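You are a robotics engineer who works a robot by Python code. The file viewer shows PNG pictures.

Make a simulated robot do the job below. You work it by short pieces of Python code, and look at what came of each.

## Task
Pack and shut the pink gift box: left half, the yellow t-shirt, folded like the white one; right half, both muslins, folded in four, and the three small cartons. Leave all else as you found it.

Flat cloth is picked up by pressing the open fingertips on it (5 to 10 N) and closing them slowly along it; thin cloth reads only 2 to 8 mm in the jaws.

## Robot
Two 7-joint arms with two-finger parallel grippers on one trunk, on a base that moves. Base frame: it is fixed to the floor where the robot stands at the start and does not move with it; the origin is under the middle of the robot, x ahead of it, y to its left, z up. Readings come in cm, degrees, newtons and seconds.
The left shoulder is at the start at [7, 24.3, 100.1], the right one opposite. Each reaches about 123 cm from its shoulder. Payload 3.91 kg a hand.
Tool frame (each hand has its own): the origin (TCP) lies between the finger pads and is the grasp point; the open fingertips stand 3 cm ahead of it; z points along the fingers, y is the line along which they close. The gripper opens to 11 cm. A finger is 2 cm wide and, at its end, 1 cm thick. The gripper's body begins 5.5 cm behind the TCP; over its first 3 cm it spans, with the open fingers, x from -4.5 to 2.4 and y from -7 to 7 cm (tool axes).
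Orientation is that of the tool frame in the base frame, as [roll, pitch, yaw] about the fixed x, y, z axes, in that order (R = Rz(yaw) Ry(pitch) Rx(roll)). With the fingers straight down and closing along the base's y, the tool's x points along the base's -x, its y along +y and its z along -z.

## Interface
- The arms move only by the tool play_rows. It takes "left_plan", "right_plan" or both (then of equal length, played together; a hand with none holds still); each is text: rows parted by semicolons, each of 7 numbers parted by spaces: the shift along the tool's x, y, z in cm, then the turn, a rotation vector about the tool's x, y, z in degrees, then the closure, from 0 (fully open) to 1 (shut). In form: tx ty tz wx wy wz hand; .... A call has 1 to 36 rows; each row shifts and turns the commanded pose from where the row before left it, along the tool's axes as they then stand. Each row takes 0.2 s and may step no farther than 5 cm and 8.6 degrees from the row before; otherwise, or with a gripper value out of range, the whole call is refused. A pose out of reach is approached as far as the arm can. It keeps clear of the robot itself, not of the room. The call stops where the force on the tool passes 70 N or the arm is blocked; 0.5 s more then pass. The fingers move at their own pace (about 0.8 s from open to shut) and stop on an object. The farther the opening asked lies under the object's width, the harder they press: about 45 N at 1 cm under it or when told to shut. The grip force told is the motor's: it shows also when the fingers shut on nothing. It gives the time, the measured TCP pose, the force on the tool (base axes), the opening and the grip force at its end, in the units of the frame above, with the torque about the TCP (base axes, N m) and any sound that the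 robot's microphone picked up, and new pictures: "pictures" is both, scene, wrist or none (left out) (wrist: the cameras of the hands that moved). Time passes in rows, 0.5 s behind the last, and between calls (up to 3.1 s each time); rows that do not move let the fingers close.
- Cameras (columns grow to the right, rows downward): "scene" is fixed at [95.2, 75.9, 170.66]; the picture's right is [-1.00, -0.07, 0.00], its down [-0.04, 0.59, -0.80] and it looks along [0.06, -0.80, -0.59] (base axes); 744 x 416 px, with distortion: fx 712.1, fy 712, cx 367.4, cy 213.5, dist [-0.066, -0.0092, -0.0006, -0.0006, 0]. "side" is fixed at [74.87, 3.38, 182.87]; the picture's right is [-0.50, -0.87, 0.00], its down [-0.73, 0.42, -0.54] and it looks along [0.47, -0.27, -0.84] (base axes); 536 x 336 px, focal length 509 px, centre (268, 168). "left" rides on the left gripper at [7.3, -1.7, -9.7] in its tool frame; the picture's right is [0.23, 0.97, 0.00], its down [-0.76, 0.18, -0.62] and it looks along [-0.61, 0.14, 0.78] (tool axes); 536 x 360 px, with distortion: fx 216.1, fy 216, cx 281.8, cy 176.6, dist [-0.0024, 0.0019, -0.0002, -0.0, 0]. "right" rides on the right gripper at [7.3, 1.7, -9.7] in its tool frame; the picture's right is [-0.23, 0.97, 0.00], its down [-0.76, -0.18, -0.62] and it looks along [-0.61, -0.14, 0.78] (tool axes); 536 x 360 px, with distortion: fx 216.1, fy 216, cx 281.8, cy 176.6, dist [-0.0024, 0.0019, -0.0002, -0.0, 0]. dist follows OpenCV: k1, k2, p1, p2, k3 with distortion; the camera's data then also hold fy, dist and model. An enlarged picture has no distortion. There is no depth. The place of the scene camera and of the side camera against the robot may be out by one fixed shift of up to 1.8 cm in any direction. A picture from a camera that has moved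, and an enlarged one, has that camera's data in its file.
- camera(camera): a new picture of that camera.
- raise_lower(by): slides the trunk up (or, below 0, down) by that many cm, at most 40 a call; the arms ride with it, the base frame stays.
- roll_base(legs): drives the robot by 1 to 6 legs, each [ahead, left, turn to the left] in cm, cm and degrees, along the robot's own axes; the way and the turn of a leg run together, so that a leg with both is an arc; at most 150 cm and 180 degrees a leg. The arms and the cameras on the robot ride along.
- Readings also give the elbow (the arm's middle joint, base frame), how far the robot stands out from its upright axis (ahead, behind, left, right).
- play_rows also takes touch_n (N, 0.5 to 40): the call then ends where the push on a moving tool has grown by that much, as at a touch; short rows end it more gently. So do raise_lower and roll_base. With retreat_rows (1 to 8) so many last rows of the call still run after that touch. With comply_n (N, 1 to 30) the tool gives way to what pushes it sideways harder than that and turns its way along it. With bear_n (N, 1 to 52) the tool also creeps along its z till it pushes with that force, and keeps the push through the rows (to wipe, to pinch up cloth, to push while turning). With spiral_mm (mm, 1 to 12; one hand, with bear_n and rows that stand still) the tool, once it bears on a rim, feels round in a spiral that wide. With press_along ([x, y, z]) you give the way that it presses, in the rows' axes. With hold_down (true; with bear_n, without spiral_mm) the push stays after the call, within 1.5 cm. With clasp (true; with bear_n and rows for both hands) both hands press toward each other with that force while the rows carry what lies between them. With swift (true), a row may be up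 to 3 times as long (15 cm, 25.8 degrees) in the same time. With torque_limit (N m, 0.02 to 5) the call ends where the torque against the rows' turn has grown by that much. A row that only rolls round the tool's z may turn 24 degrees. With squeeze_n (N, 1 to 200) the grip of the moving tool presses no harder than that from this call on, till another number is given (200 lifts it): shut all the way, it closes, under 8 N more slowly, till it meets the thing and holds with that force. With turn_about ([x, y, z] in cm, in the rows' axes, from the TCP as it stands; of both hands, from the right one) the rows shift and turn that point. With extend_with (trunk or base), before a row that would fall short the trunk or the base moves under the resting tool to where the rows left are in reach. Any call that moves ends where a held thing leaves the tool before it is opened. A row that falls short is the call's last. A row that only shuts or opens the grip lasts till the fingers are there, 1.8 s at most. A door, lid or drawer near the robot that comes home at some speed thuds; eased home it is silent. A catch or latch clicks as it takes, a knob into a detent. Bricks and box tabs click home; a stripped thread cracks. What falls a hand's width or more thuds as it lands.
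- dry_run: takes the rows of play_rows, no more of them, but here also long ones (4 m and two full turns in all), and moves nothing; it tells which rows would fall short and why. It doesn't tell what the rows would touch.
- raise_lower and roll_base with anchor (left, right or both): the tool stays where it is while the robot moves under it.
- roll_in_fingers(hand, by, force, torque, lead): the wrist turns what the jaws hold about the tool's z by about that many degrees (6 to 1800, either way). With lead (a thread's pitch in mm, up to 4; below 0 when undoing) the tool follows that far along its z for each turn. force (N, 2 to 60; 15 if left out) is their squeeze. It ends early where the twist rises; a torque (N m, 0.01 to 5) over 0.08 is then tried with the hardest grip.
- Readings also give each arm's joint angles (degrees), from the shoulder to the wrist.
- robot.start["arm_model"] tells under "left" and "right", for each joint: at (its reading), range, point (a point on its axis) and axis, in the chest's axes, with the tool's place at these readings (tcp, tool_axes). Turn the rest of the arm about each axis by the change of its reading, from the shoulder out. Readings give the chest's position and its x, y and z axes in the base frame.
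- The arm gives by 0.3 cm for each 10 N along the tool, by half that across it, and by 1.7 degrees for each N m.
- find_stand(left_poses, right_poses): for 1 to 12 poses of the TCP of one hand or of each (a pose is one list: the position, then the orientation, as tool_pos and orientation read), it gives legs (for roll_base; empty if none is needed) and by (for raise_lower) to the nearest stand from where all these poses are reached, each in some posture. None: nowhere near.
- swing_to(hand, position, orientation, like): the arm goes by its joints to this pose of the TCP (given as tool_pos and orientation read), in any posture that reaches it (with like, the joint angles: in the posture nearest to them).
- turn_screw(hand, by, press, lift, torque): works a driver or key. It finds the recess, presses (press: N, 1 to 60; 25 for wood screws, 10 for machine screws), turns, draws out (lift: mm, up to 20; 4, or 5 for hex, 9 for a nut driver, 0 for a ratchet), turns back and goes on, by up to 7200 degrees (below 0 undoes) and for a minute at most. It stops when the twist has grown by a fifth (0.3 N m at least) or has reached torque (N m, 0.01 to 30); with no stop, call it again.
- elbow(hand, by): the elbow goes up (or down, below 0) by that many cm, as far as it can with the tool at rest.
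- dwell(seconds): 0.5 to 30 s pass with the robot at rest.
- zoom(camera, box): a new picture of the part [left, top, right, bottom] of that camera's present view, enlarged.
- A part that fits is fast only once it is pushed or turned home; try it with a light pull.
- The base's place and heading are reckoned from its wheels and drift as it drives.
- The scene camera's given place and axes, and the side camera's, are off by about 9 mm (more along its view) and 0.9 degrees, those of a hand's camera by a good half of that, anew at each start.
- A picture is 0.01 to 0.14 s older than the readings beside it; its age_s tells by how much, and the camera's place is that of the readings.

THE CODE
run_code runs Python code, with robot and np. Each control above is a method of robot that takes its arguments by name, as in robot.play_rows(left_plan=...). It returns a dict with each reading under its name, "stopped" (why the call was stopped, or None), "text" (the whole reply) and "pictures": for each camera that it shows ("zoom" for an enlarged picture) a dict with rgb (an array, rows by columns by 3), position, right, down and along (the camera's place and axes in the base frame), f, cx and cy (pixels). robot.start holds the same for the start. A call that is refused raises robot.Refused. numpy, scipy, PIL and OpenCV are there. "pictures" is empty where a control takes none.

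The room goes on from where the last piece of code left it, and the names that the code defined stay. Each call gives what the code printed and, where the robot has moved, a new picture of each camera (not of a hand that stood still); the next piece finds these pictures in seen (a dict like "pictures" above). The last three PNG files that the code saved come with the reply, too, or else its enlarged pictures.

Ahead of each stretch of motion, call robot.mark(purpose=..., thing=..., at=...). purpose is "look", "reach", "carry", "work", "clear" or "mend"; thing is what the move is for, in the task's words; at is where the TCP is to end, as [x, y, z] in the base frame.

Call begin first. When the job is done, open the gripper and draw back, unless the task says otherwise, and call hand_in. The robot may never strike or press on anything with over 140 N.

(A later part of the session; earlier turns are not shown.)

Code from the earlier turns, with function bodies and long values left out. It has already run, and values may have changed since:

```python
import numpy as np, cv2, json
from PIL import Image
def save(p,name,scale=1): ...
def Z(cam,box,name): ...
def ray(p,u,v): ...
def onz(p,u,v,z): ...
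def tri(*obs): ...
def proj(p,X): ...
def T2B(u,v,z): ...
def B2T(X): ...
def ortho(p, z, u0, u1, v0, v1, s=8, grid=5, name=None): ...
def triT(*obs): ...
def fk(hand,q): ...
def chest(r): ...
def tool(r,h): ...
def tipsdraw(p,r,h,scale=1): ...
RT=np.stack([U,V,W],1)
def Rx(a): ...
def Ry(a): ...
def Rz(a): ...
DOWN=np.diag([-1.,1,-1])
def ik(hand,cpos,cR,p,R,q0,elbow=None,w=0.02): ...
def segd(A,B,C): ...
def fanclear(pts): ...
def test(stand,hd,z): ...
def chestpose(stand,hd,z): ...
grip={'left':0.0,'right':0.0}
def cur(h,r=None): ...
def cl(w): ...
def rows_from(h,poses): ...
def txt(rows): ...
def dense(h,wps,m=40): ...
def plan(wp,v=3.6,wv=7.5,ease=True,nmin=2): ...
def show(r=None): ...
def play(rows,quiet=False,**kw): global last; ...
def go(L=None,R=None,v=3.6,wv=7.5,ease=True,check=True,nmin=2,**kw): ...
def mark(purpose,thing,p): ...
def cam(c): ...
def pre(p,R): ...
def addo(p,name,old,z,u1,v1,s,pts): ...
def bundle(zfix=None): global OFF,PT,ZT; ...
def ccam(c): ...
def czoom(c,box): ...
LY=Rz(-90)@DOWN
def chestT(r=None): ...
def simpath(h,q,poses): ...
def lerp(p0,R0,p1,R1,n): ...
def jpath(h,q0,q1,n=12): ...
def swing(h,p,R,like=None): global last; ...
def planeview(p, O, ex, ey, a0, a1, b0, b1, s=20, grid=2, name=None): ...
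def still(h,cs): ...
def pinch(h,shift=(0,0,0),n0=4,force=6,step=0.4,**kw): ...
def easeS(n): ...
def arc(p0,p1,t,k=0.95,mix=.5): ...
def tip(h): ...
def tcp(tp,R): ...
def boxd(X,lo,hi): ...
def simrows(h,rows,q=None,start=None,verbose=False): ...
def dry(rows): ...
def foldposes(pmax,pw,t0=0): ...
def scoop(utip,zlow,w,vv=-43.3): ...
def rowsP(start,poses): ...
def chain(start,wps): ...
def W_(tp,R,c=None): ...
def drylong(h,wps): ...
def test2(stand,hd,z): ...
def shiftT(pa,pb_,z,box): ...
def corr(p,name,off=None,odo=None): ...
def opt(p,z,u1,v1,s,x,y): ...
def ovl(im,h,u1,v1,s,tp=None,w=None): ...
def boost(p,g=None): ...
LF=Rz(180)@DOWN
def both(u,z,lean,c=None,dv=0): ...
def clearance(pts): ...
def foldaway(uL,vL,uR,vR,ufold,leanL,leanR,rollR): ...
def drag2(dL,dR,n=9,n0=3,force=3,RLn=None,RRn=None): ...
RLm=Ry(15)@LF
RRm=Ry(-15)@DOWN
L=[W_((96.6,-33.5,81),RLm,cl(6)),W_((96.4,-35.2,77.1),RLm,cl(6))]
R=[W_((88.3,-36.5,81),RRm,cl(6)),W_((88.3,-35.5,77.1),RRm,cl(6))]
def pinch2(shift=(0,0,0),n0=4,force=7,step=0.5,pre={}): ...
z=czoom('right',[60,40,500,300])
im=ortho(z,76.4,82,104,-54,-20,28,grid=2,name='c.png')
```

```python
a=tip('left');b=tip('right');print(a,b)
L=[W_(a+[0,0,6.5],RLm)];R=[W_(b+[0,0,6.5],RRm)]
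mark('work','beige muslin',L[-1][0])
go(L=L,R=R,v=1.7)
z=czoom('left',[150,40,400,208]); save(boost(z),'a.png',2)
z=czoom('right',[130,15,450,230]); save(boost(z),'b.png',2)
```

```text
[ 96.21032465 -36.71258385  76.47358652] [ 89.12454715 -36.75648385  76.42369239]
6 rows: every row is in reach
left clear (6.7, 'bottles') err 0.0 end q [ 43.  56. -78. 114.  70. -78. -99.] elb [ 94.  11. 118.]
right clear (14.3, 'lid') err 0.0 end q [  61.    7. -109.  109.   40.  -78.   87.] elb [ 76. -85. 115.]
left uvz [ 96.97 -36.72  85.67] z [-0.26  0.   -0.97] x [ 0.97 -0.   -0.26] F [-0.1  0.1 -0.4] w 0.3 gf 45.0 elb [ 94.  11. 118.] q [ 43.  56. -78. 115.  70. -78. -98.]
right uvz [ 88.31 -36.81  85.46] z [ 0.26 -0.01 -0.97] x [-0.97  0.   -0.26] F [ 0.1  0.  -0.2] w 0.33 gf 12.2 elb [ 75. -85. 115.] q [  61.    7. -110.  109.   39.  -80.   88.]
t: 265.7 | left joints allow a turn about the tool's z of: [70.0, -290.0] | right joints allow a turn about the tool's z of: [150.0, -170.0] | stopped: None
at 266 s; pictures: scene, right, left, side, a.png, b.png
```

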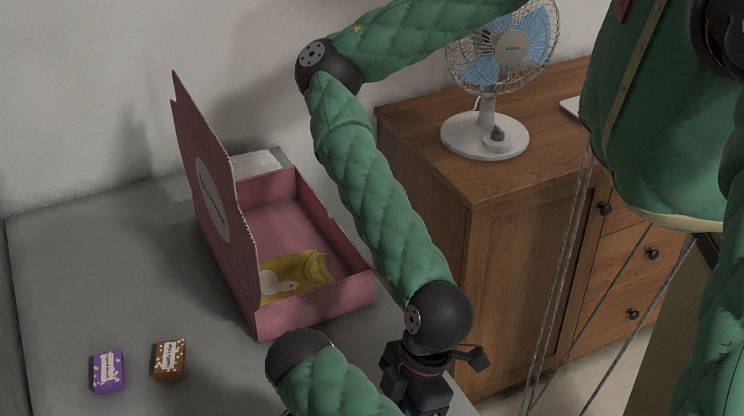

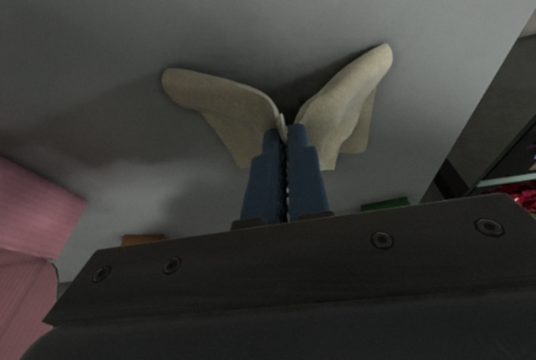

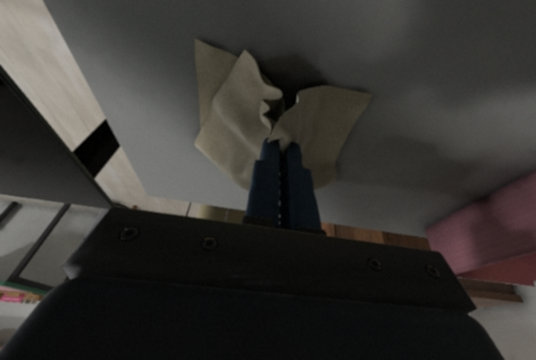

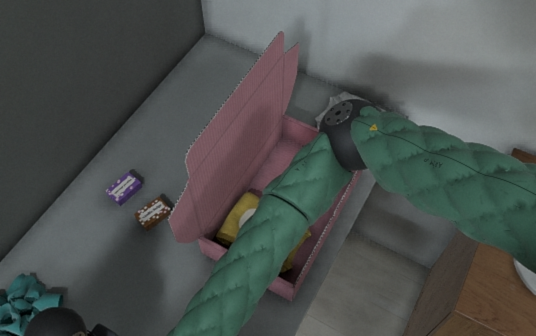

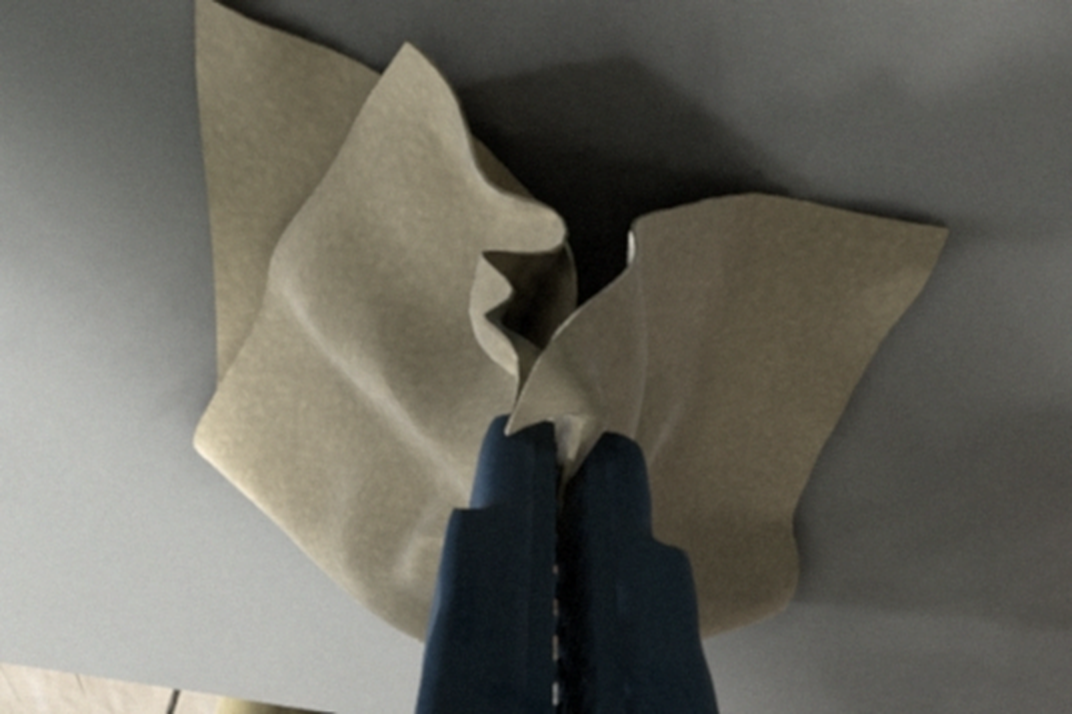

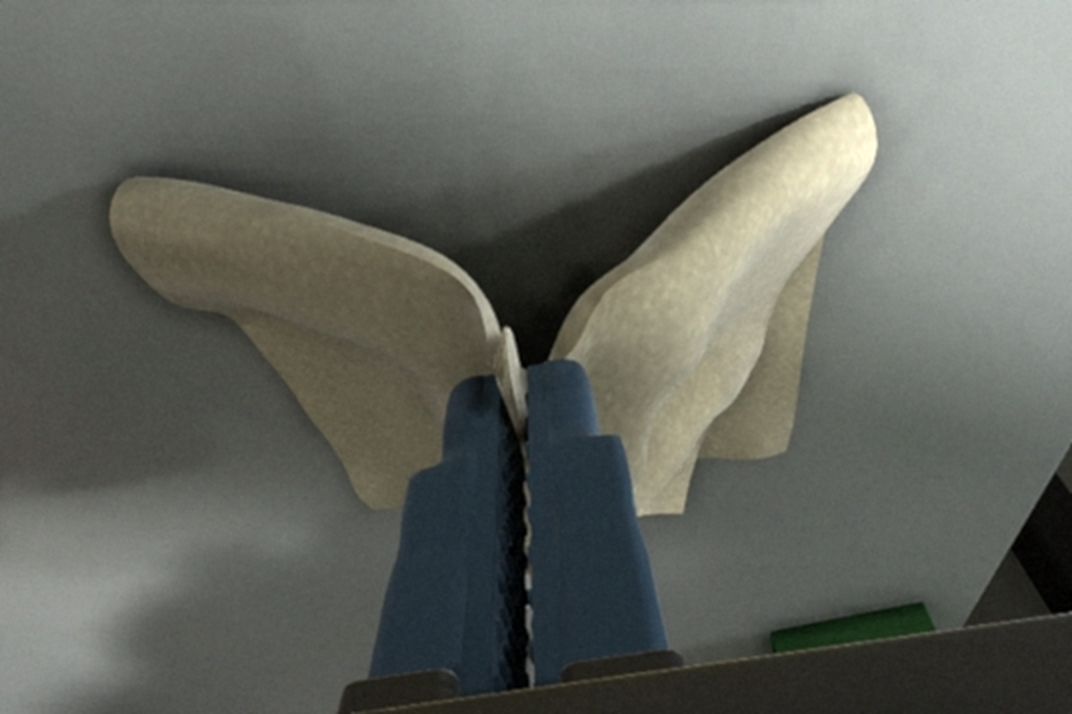

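```python
a=tip('left');b=tip('right');c0=(a+b)/2;hs=np.linalg.norm((a-b)[:2])/2;print(c0,hs)
def pair(c,phi,lean=0,hs=3.55,out=15,cl_=None):
    Q=Ry(-lean)@Rz(phi);c=np.array(c,float)
    return W_(c+Q@[hs,0,0],Q@Ry(out)@LF,cl_),W_(c-Q@[hs,0,0],Q@Ry(-out)@DOWN,cl_)
ws=[pair((92.5,-37,88.5),3),pair((91,-41,94),30),pair((88.5,-51,97),62,5),pair((86.5,-64,97.5),90,12)]
L=[w[0] for w in ws];R=[w[1] for w in ws]
rows=plan({'left':L,'right':R},v=3.2,wv=6)
print(dry(rows))
ws2=ws+[pair((88,-85,97.5),90,22),pair((93,-94.3,94),90,28),pair((94.5,-94.3,87),90,30),pair((89,-94.3,82.5),90,25),pair((84,-94.3,77.5),90,12)]
rows2=plan({'left':[w[0] for w in ws2],'right':[w[1] for w in ws2]},v=4.5,wv=8,ease=False)
print(len(rows2['left']));print(dry(rows2))
```

```text
[ 92.63741461 -36.77126989  82.66860196] 3.551034728584531
19 rows: every row is in reach
left clear (5.5, 'bottles') err 0.0 end q [ 40.  32. -70. 129.  35. -96.  14.] elb [ 95.  -8. 106.]
right clear (10.3, 'wall') err 0.0 end q [  96.   40. -128.  126.   66.  -41.  -24.] elb [  60. -110.  145.]
True
27
27 rows: every row is in reach
left clear (5.7, 'bottles') err 0.0 end q [ 40.   1. -79.  81.  25. -77.  11.] elb [ 86. -36. 101.]
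right clear (4.8, 'wall') err 0.0 end q [  84.   53. -135.   96.   99.  -26.  -84.] elb [  49. -114.  136.]
True
at 266 s; pictures: scene, side
```

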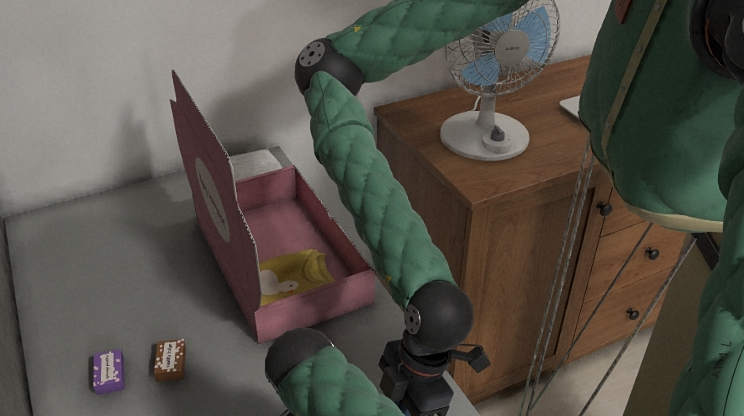

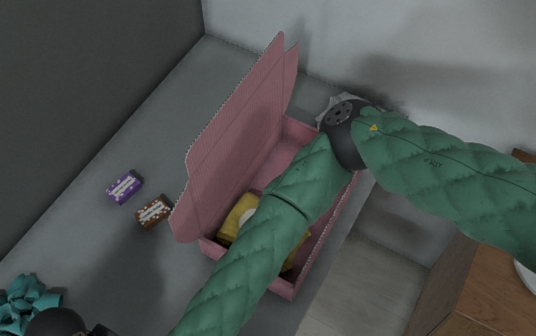

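```python
mark('carry','beige muslin',L[-1][0])
play(rows)
s=ccam('scene');px=proj(s,(RT@np.array([86.5,-64,92]))[None])[0];print(px)
save(czoom('scene',[px[0]-90,px[1]-55,px[0]+90,px[1]+46]),'a.png',1)
s=ccam('side');px=proj(s,(RT@np.array([86.5,-64,92]))[None])[0];print(px)
z=czoom('left',[170,40,400,194]); save(boost(z),'b.png',1.5)
z=czoom('right',[170,40,400,194]); save(boost(z),'c.png',1.5)
```

```text
left uvz [ 85.97 -59.72 100.32] z [ 0.2  -0.26 -0.95] x [ 0.06  0.97 -0.25] F [-0.2 -1.4  0.1] w 0.24 gf 45.1 elb [ 95.  -8. 107.] q [ 41.  33. -70. 131.  35. -95.  14.]
right uvz [ 85.94 -68.46 100.46] z [ 0.2   0.26 -0.95] x [ 0.06 -0.97 -0.25] F [-0.   1.3 -0.2] w 0.3 gf 11.7 elb [  59. -111.  143.] q [  94.   41. -125.  127.   66.  -44.  -24.]
t: 270.8 | left joints allow a turn about the tool's z of: [250.0, -200.0] | right joints allow a turn about the tool's z of: [210.0, -160.0] | stopped: None
[330.98258828 263.20626304]
[240.10038501 263.64815995]
at 271 s; pictures: scene, right, left, side, a.png, b.png, c.png
```

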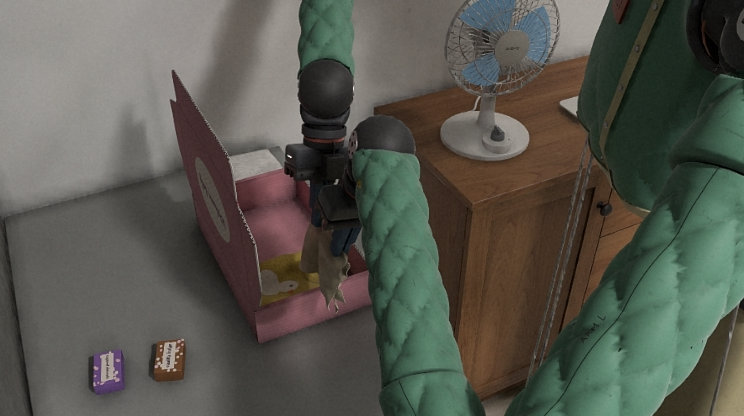

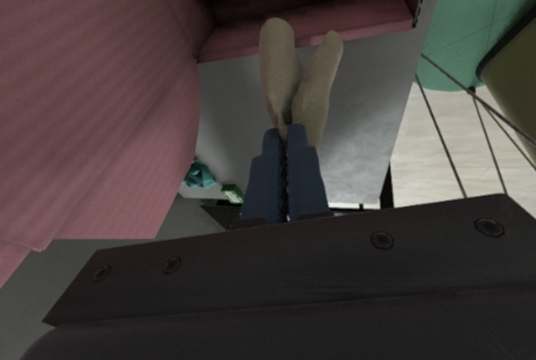

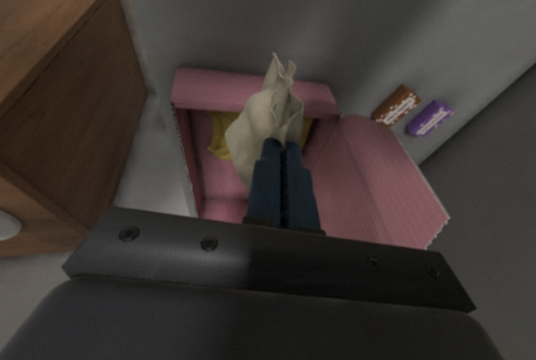

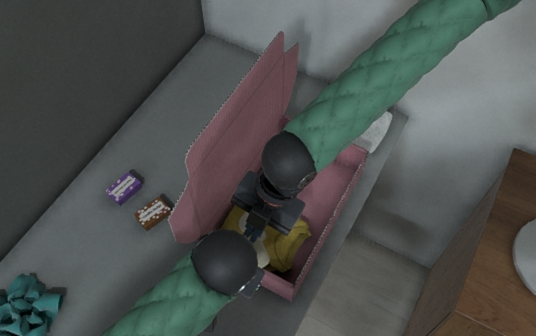

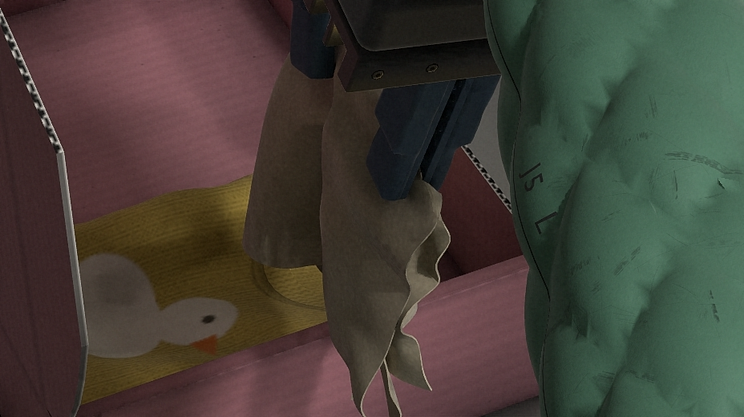

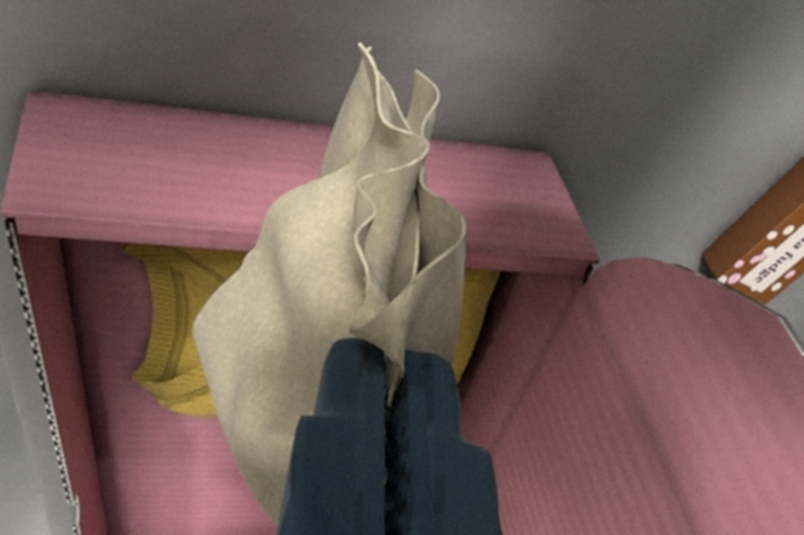

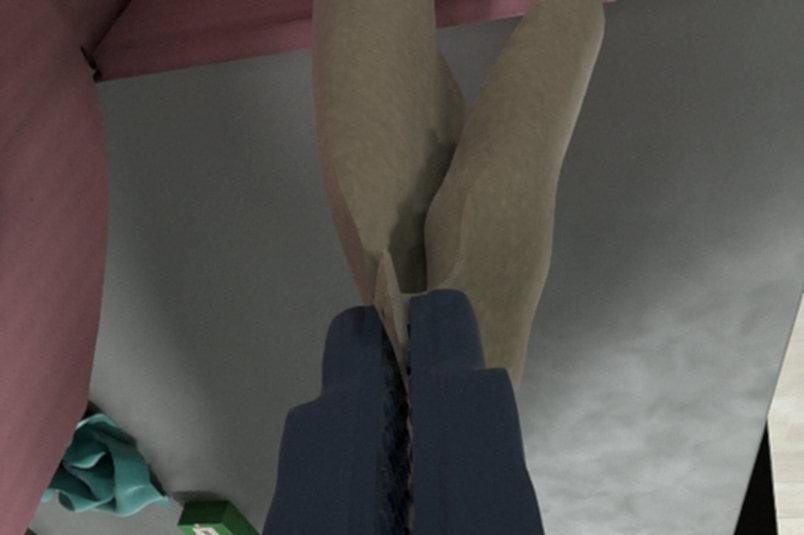

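```python
ws=[pair((87.5,-80,97.8),90,20),pair((91,-92.5,96.5),90,27),pair((94.3,-94.3,91.5),90,31),pair((95.3,-94.3,87.3),90,32)]
L=[w[0] for w in ws];R=[w[1] for w in ws]
rows=plan({'left':L,'right':R},v=3.2,wv=6)
assert dry(rows)
mark('carry','beige muslin',L[-1][0])
play(rows)
z=czoom('left',[130,10,440,218]); save(boost(z),'b.png',1.5)
z=czoom('right',[130,0,440,208]); save(boost(z),'c.png',1.5)
save(czoom('scene',[190,150,370,251]),'a.png',1)
```

```text
15 rows: every row is in reach
left clear (5.2, 'lid') err 0.0 end q [ 50.   4. -82.  86.  16. -83.  11.] elb [ 93. -36. 107.]
right clear (4.0, 'wall') err 0.0 end q [  87.   54. -129.   98.   90.  -15.  -79.] elb [  48. -115.  138.]
left uvz [ 93.96 -89.94  89.86] z [ 0.51 -0.25 -0.82] x [ 0.13  0.97 -0.22] F [-0.1 -0.3  0.2] w 0.24 gf 45.7 elb [ 93. -35. 107.] q [ 50.   5. -82.  88.  15. -84.  12.]
right uvz [ 93.75 -98.54  89.74] z [ 0.51  0.26 -0.82] x [ 0.13 -0.97 -0.22] F [ 0.3 -0.1 -0.2] w 0.3 gf 11.2 elb [  45. -115.  136.] q [  83.   56. -122.  100.   81.  -19.  -74.]
t: 275.4 | left joints allow a turn about the tool's z of: [230.0, -120.0] | right joints allow a turn about the tool's z of: [250.0, -90.0] | stopped: None
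at 276 s; pictures: scene, right, left, side, b.png, c.png, a.png
```

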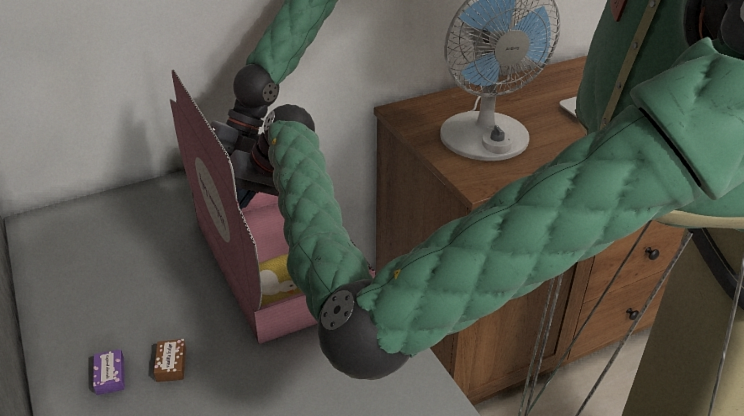

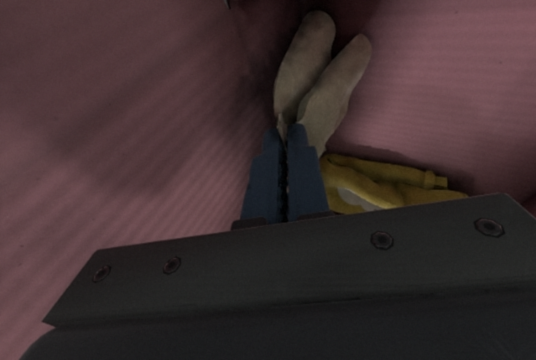

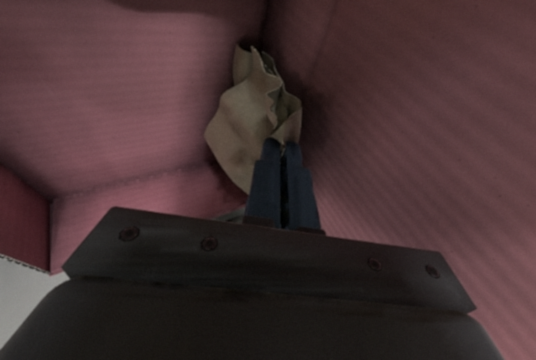

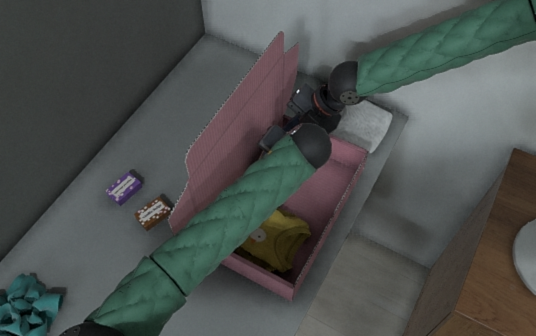

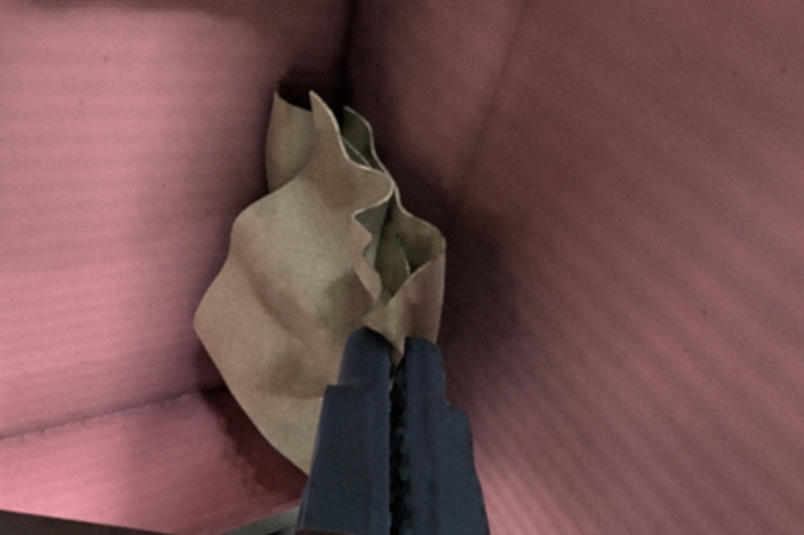

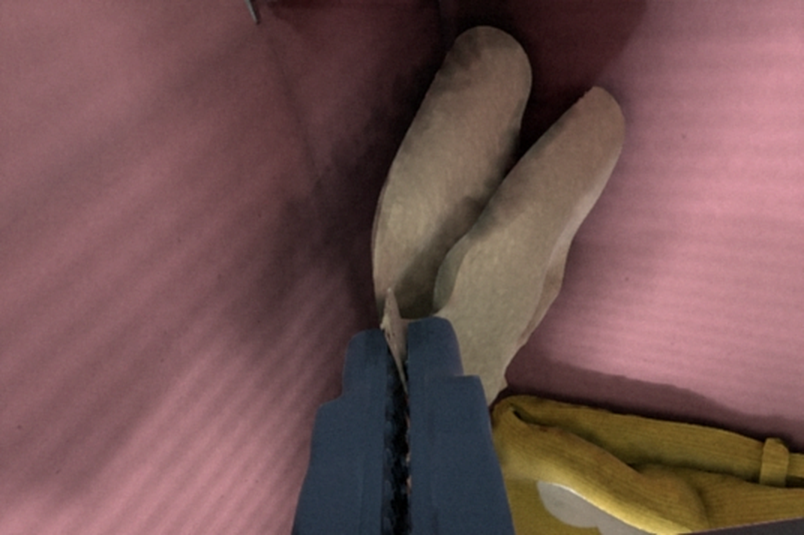

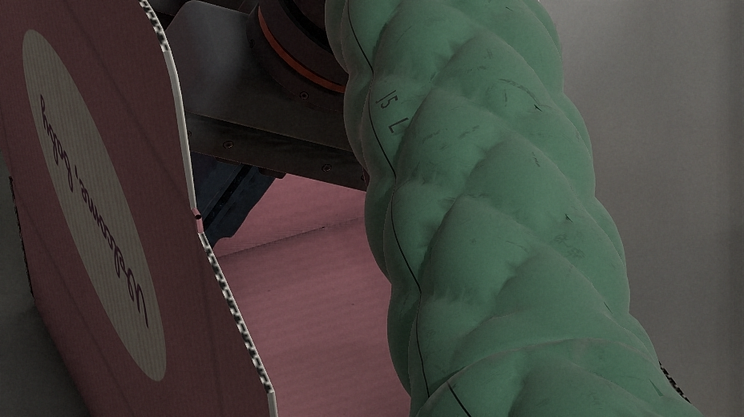

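```python
zl=czoom('left',[130,10,440,218]);zr=czoom('right',[130,0,440,208])
print(triT((zl,197/1.5,322/1.5),(zr,600/1.5,87/1.5)))
for x,y in[(277,92),(312,92),(345,108)]:
    print([np.round(B2T(onz(zl,x/1.5,y/1.5,zz)),1) for zz in(76.3,77.3,78.3)])
for x,y in[(490,28),(600,87)]:
    print([np.round(B2T(onz(zr,x/1.5,y/1.5,zz)),1) for zz in(76.3,77.3,78.3)])
print(tip('left'),tip('right'))
```

```text
(array([ 93.9, -98.9,  76.3]), [0.33, 0.33])
[array([ 96.7, -89. ,  76.3]), array([ 96.3, -88.5,  77.3]), array([ 95.8, -88. ,  78.3])]
[array([ 98. , -89. ,  76.3]), array([ 97.5, -88.5,  77.3]), array([ 97. , -88. ,  78.3])]
[array([ 99.4, -89.5,  76.3]), array([ 98.8, -89. ,  77.3]), array([ 98.2, -88.5,  78.3])]
[array([  97.7, -100.6,   76.3]), array([  97.2, -100.9,   77.3]), array([  96.7, -101.3,   78.3])]
[array([ 94.2, -98.9,  76.3]), array([ 93.9, -99.3,  77.3]), array([ 93.6, -99.7,  78.3])]
[ 95.49173135 -90.70291582  87.39723149] [ 95.29343947 -97.77343405  87.284582  ]
at 276 s; pictures: 387_zoom.png, 388_zoom.png
```

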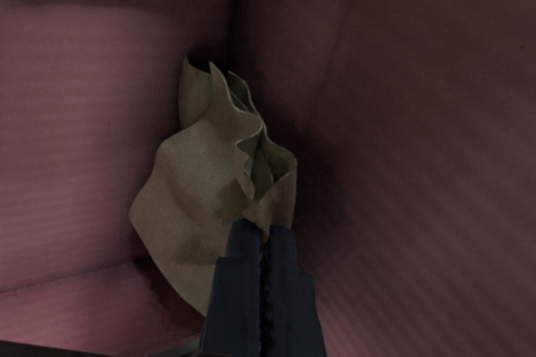

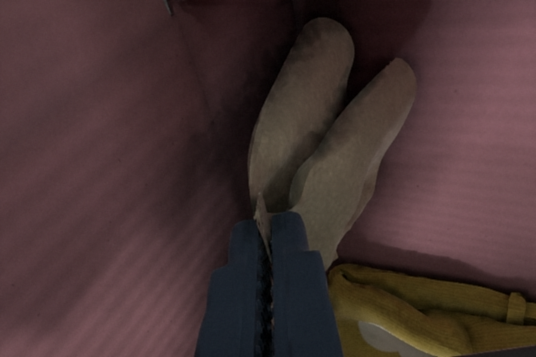

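```python
ws=[pair((92,-94.3,86.5),90,28),pair((88.6,-94.3,84.3),90,23),pair((86.2,-94.3,81),90,17),pair((84.4,-94.3,77.7),90,11)]
L=[w[0] for w in ws];R=[w[1] for w in ws]
rows=plan({'left':L,'right':R},v=1.8,wv=4)
assert dry(rows)
mark('carry','beige muslin',L[-1][0])
play(rows)
zl=czoom('left',[130,10,520,272]); save(boost(zl),'b.png',1.5)
zr=czoom('right',[40,10,430,272]); save(boost(zr),'c.png',1.5)
a=ortho(boost(zl),76.8,76,102,-106,-82,20,grid=2);b=ortho(boost(zr),76.8,76,102,-106,-82,20,grid=2);Image.fromarray(np.hstack([a,b])).save('a.png')
```

```text
11 rows: every row is in reach
left clear (5.4, 'lid') err 0.0 end q [ 41.   2. -79.  83.  27. -77.  11.] elb [ 87. -36. 102.]
right clear (4.0, 'wall') err 0.0 end q [  79.   55. -127.   96.   93.  -32.  -81.] elb [  47. -115.  134.]
left uvz [ 83.84 -90.01  80.55] z [ 0.19 -0.26 -0.95] x [ 0.05  0.97 -0.26] F [-0.1 -0.2  1. ] w 0.24 gf 45.1 elb [ 87. -35. 102.] q [ 41.   2. -79.  84.  26. -77.  11.]
right uvz [ 83.81 -98.56  80.61] z [ 0.19  0.26 -0.95] x [ 0.05 -0.96 -0.26] F [ 0.1 -0.4  1.7] w 0.33 gf 11.3 elb [  45. -115.  133.] q [  77.   56. -122.   97.   90.  -33.  -79.]
t: 278.4 | left joints allow a turn about the tool's z of: [230.0, -100.0] | right joints allow a turn about the tool's z of: [260.0, -90.0] | stopped: None
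at 278 s; pictures: scene, right, left, side, b.png, c.png, a.png
```

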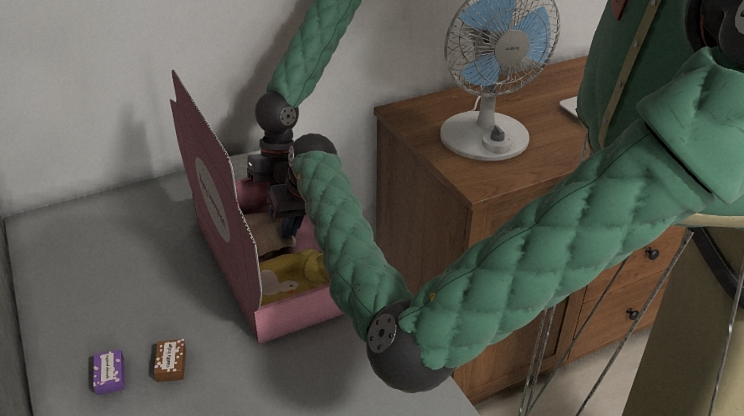

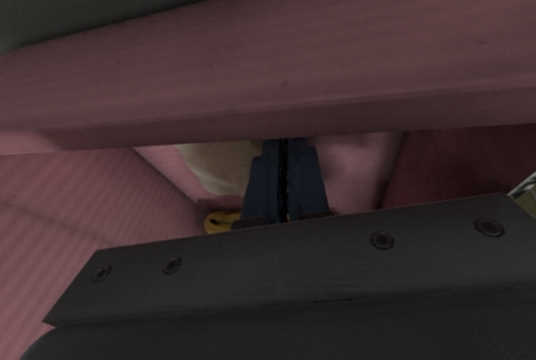

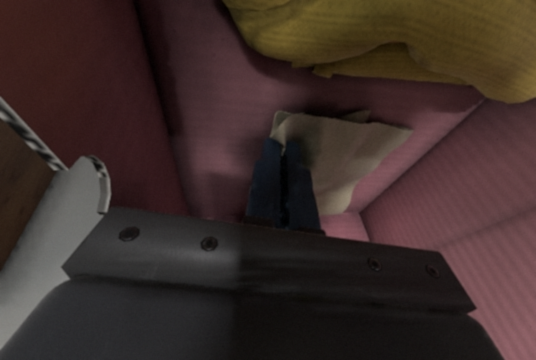

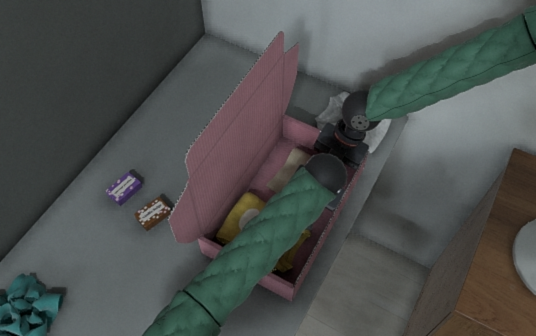

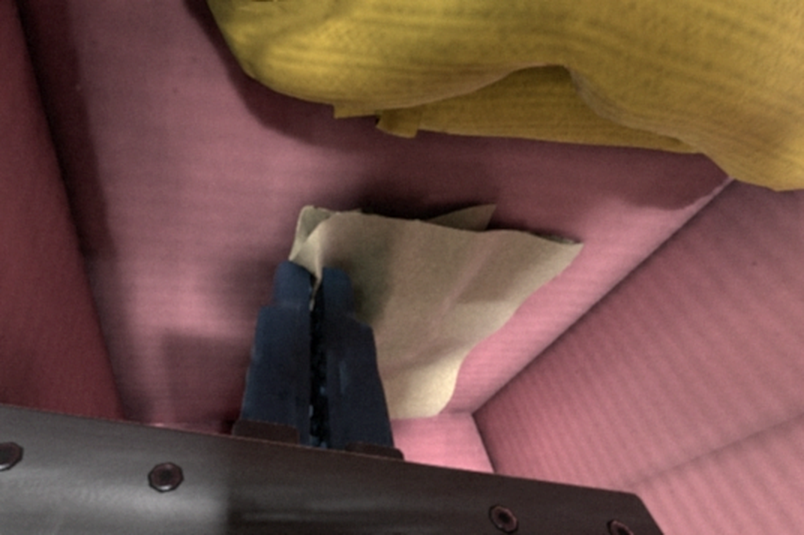

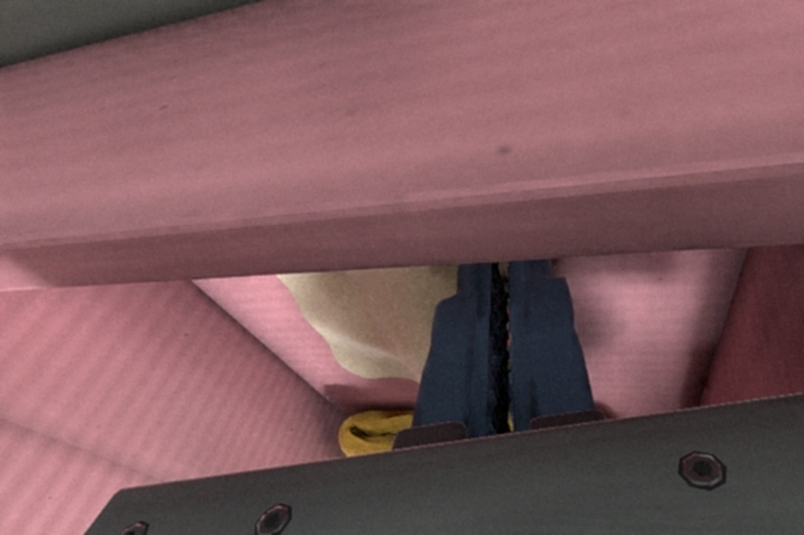

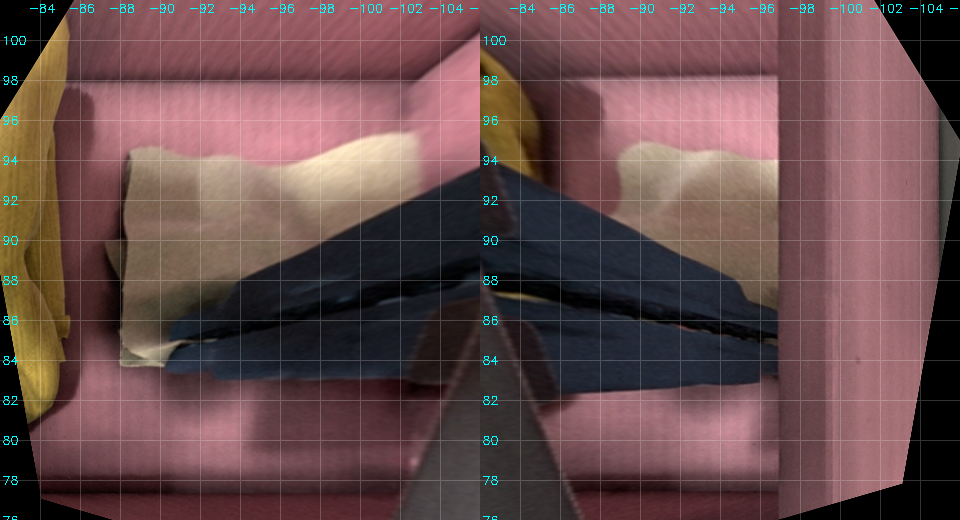

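```python
zl=czoom('left',[262,80,422,187]); save(boost(zl),'a.png',2)
save(czoom('scene',[240,205,320,265]),'b.png',1)
save(czoom('side',[255,135,335,200]),'c.png',1.5)
```

```text
at 278 s; pictures: a.png, b.png, c.png
```

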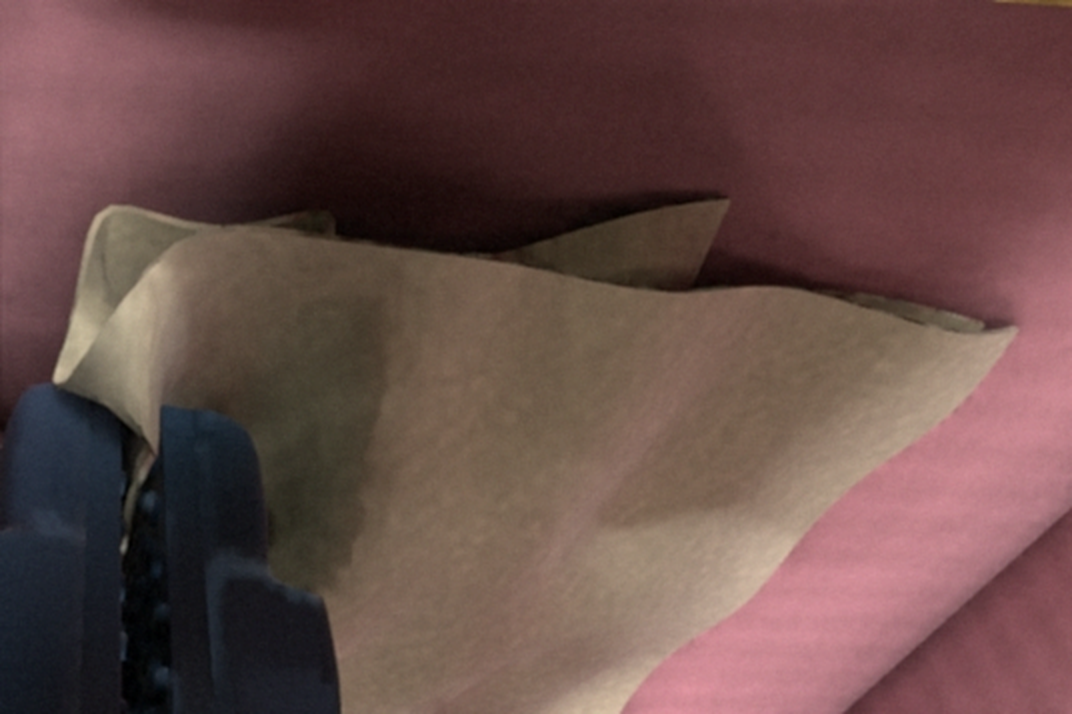

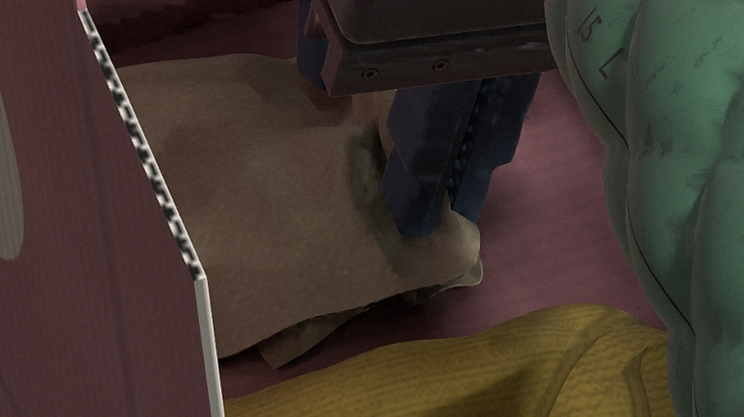

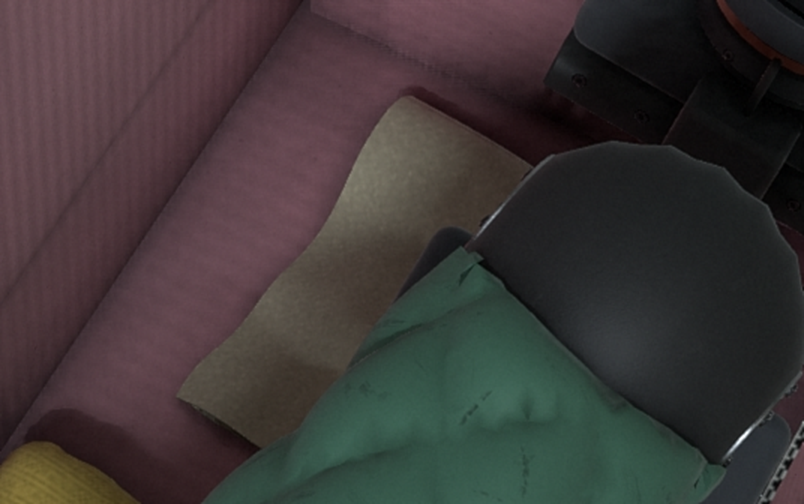

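```python
zs=czoom('scene',[240,205,320,265]);zd=czoom('side',[255,135,335,200])
print(zs['rgb'].shape,zd['rgb'].shape)
print('TL',triT((zl,364,100),(zs,275,369)))
print('TL floor',B2T(onz(zl,364,100,76.45)),B2T(onz(zs,275,369,76.45)))
print('top corner',triT((zl,508,163),(zd,177/1.5,398/1.5)))
for zz in(77,77.5,78,78.5):
    print(zz,np.round(B2T(onz(zl,345,145,zz)),1),np.round(B2T(onz(zs,260,346,zz)),1),np.round(B2T(onz(zl,250,130,zz)),1),np.round(B2T(onz(zs,330,313,zz)),1))
print('far right',[np.round(B2T(onz(zd,405/1.5,97/1.5,zz)),1) for zz in(77,78,79)])
Image.fromarray(np.hstack([ortho(boost(zl),76.45,80,98,-94,-83,36,grid=1),ortho(boost(zs),76.45,80,98,-94,-83,36,grid=1)])).save('a.png')
```

```text
(417, 744, 3) (336, 536, 3)
TL (array([ 90.4, -87.6,  76.1]), [0.08, 0.08])
TL floor [ 90.22172249 -87.49616078  76.45      ] [ 90.55337197 -87.14088107  76.45      ]
top corner (array([ 95. , -88.8,  76.4]), [0.03, 0.03])
77 [ 90.  -88.2  77. ] [ 90.8 -87.7  77. ] [ 87.7 -88.1  77. ] [ 88.5 -88.1  77. ]
77.5 [ 89.5 -87.8  77.5] [ 90.9 -87.1  77.5] [ 87.4 -87.7  77.5] [ 88.6 -87.5  77.5]
78 [ 89.1 -87.4  78. ] [ 91.1 -86.5  78. ] [ 87.1 -87.3  78. ] [ 88.8 -87.   78. ]
78.5 [ 88.6 -87.   78.5] [ 91.2 -86.   78.5] [ 86.7 -86.9  78.5] [ 89.  -86.4  78.5]
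far right [array([  93.9, -101.8,   77. ]), array([  93.7, -101.2,   78. ]), array([  93.4, -100.5,   79. ])]
at 278 s; pictures: a.png
```

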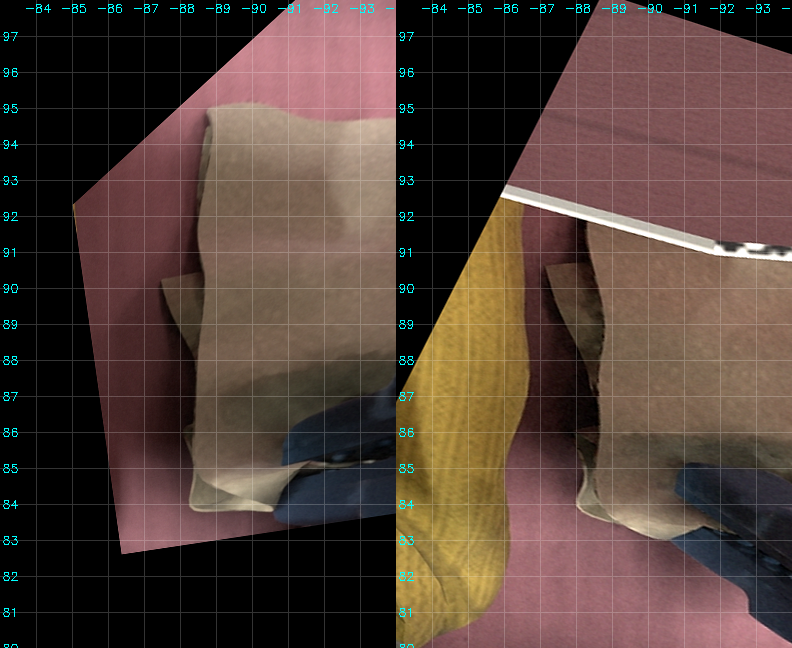

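```python
a=tip('left');Ra=cur('left')[1];print(a)
RP=Ry(-22)@Rx(2)@LY
L=[W_(a+[-1.2,0,-.2],Ra,cl(1.8)),W_(a+[-3.0,0,-.1],Ry(3)@Ra,cl(1.8)),W_(a+[-2.6,.3,1.8],Ry(3)@Ra,cl(1.8)),W_((87,-88,80.3),Ry(-16)@Rx(-5)@LY,cl(.3)),W_((90.2,-87.25,77.5),RP,cl(.3))]
rows=plan({'left':L},v=1.5,wv=4)
rows['left']=np.vstack([[[0,0,0,0,0,0,cl(1.8)]]*2,rows['left']])
assert dry(rows)
mark('mend','beige muslin',L[-1][0])
play(rows)
zl=czoom('left',[160,60,420,235]); save(boost(zl),'b.png',2)
im=ortho(boost(zl),76.45,79,98,-104,-83,36,grid=1);ovl(im,'left',98,-83,36);Image.fromarray(im).save('a.png')
```

```text
[ 84.40672935 -90.78700014  77.70979345]
14 rows: every row is in reach
left clear (7.7, 'lid') err 0.0 end q [ 46.  -0. -83.  76.  24. -91.  12.] elb [ 89. -39. 105.]
left uvz [ 89.12 -87.29  80.25] z [ 0.37  0.04 -0.93] x [-0.01  1.    0.03] F [ 0.2 -0.4  0.4] w 0.3 gf 0.1 elb [ 89. -38. 105.] q [ 46.   0. -83.  78.  24. -92.  12.]
right uvz [ 83.83 -98.54  80.61] z [ 0.19  0.26 -0.95] x [ 0.05 -0.96 -0.26] F [ 0.2 -0.4  1.3] w 0.3 gf 12.1 elb [  45. -115.  133.] q [  77.   56. -122.   98.   90.  -34.  -79.]
t: 281.9 | left joints allow a turn about the tool's z of: [210.0, -120.0] | stopped: None
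at 282 s; pictures: scene, left, side, b.png, a.png
```

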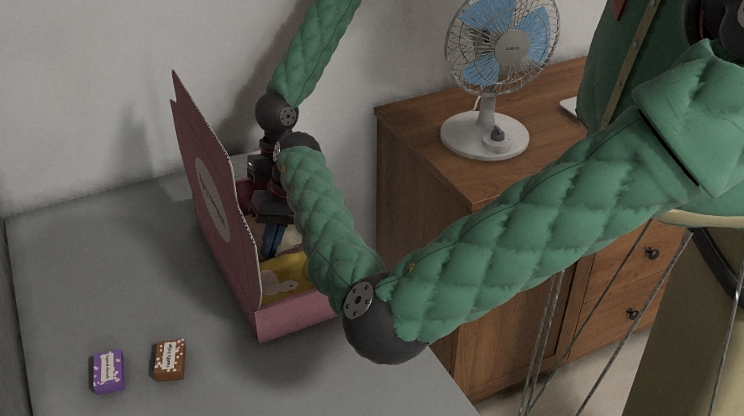

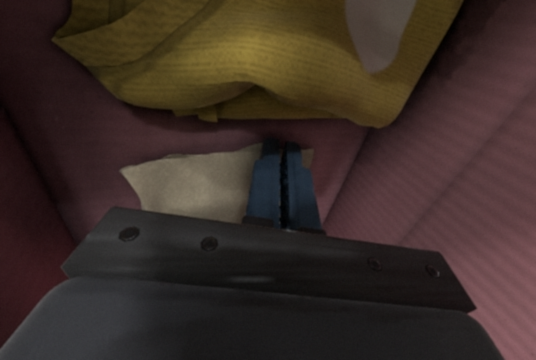

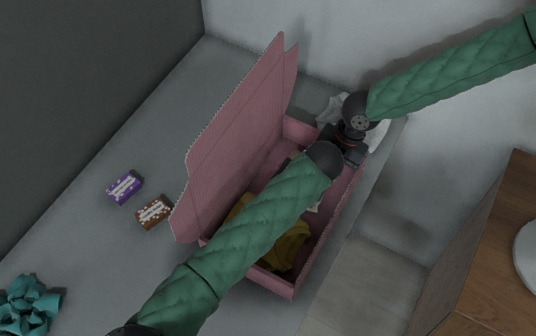

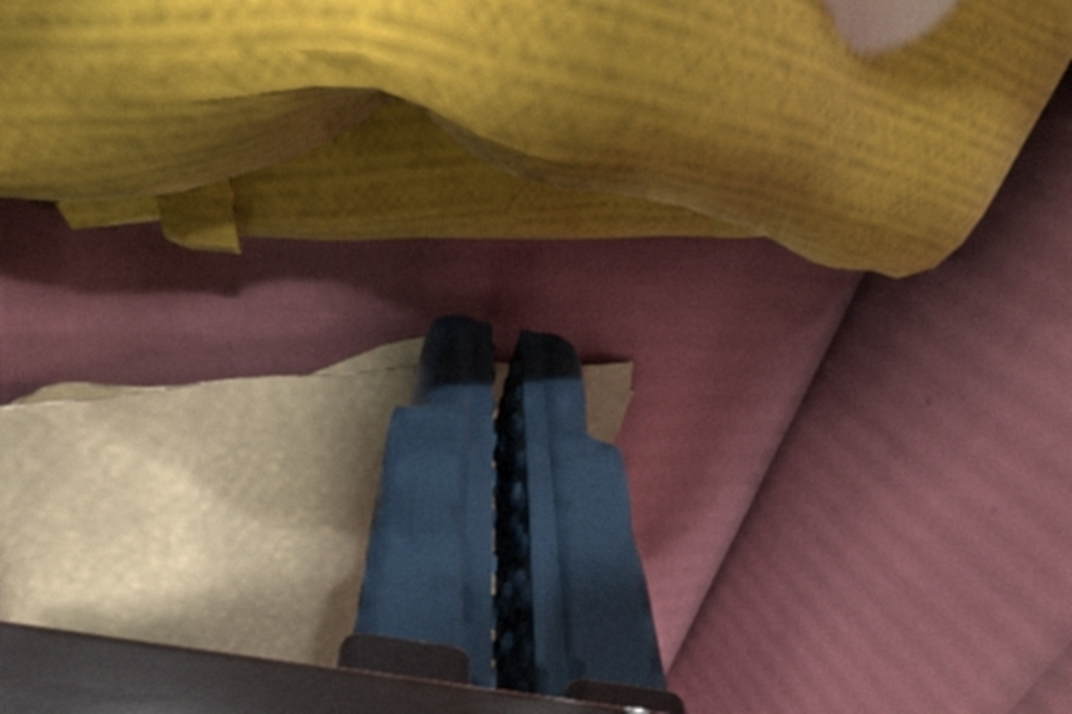

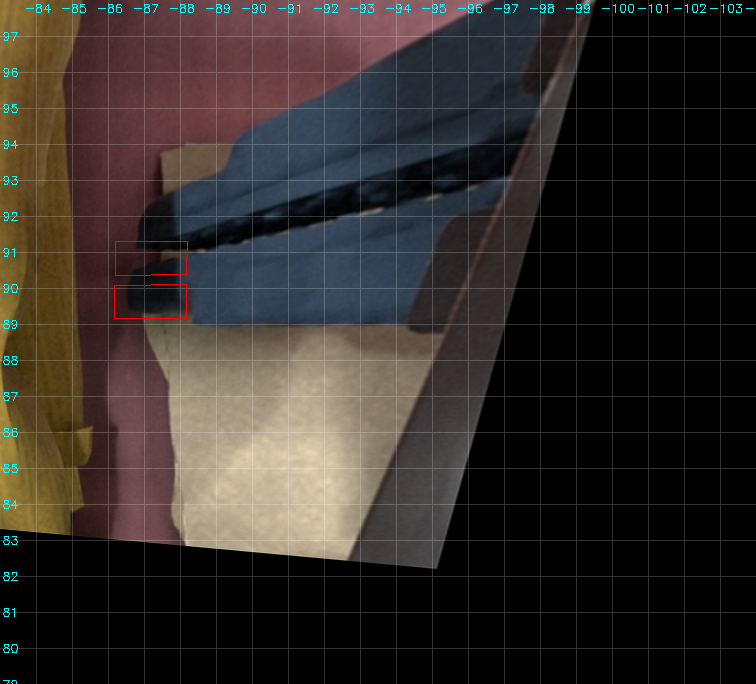

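```python
zl=czoom('left',[100,90,340,251]); im=ortho(boost(zl),76.45,78,96,-96,-83,40,grid=1);ovl(im,'left',96,-83,40)
zs=czoom('scene',[245,225,305,270]); save(boost(zs),'b.png',1)
Image.fromarray(np.hstack([im,ortho(boost(zs),76.45,78,96,-96,-83,40,grid=1)])).save('a.png')
```

```text
at 282 s; pictures: b.png, a.png
```

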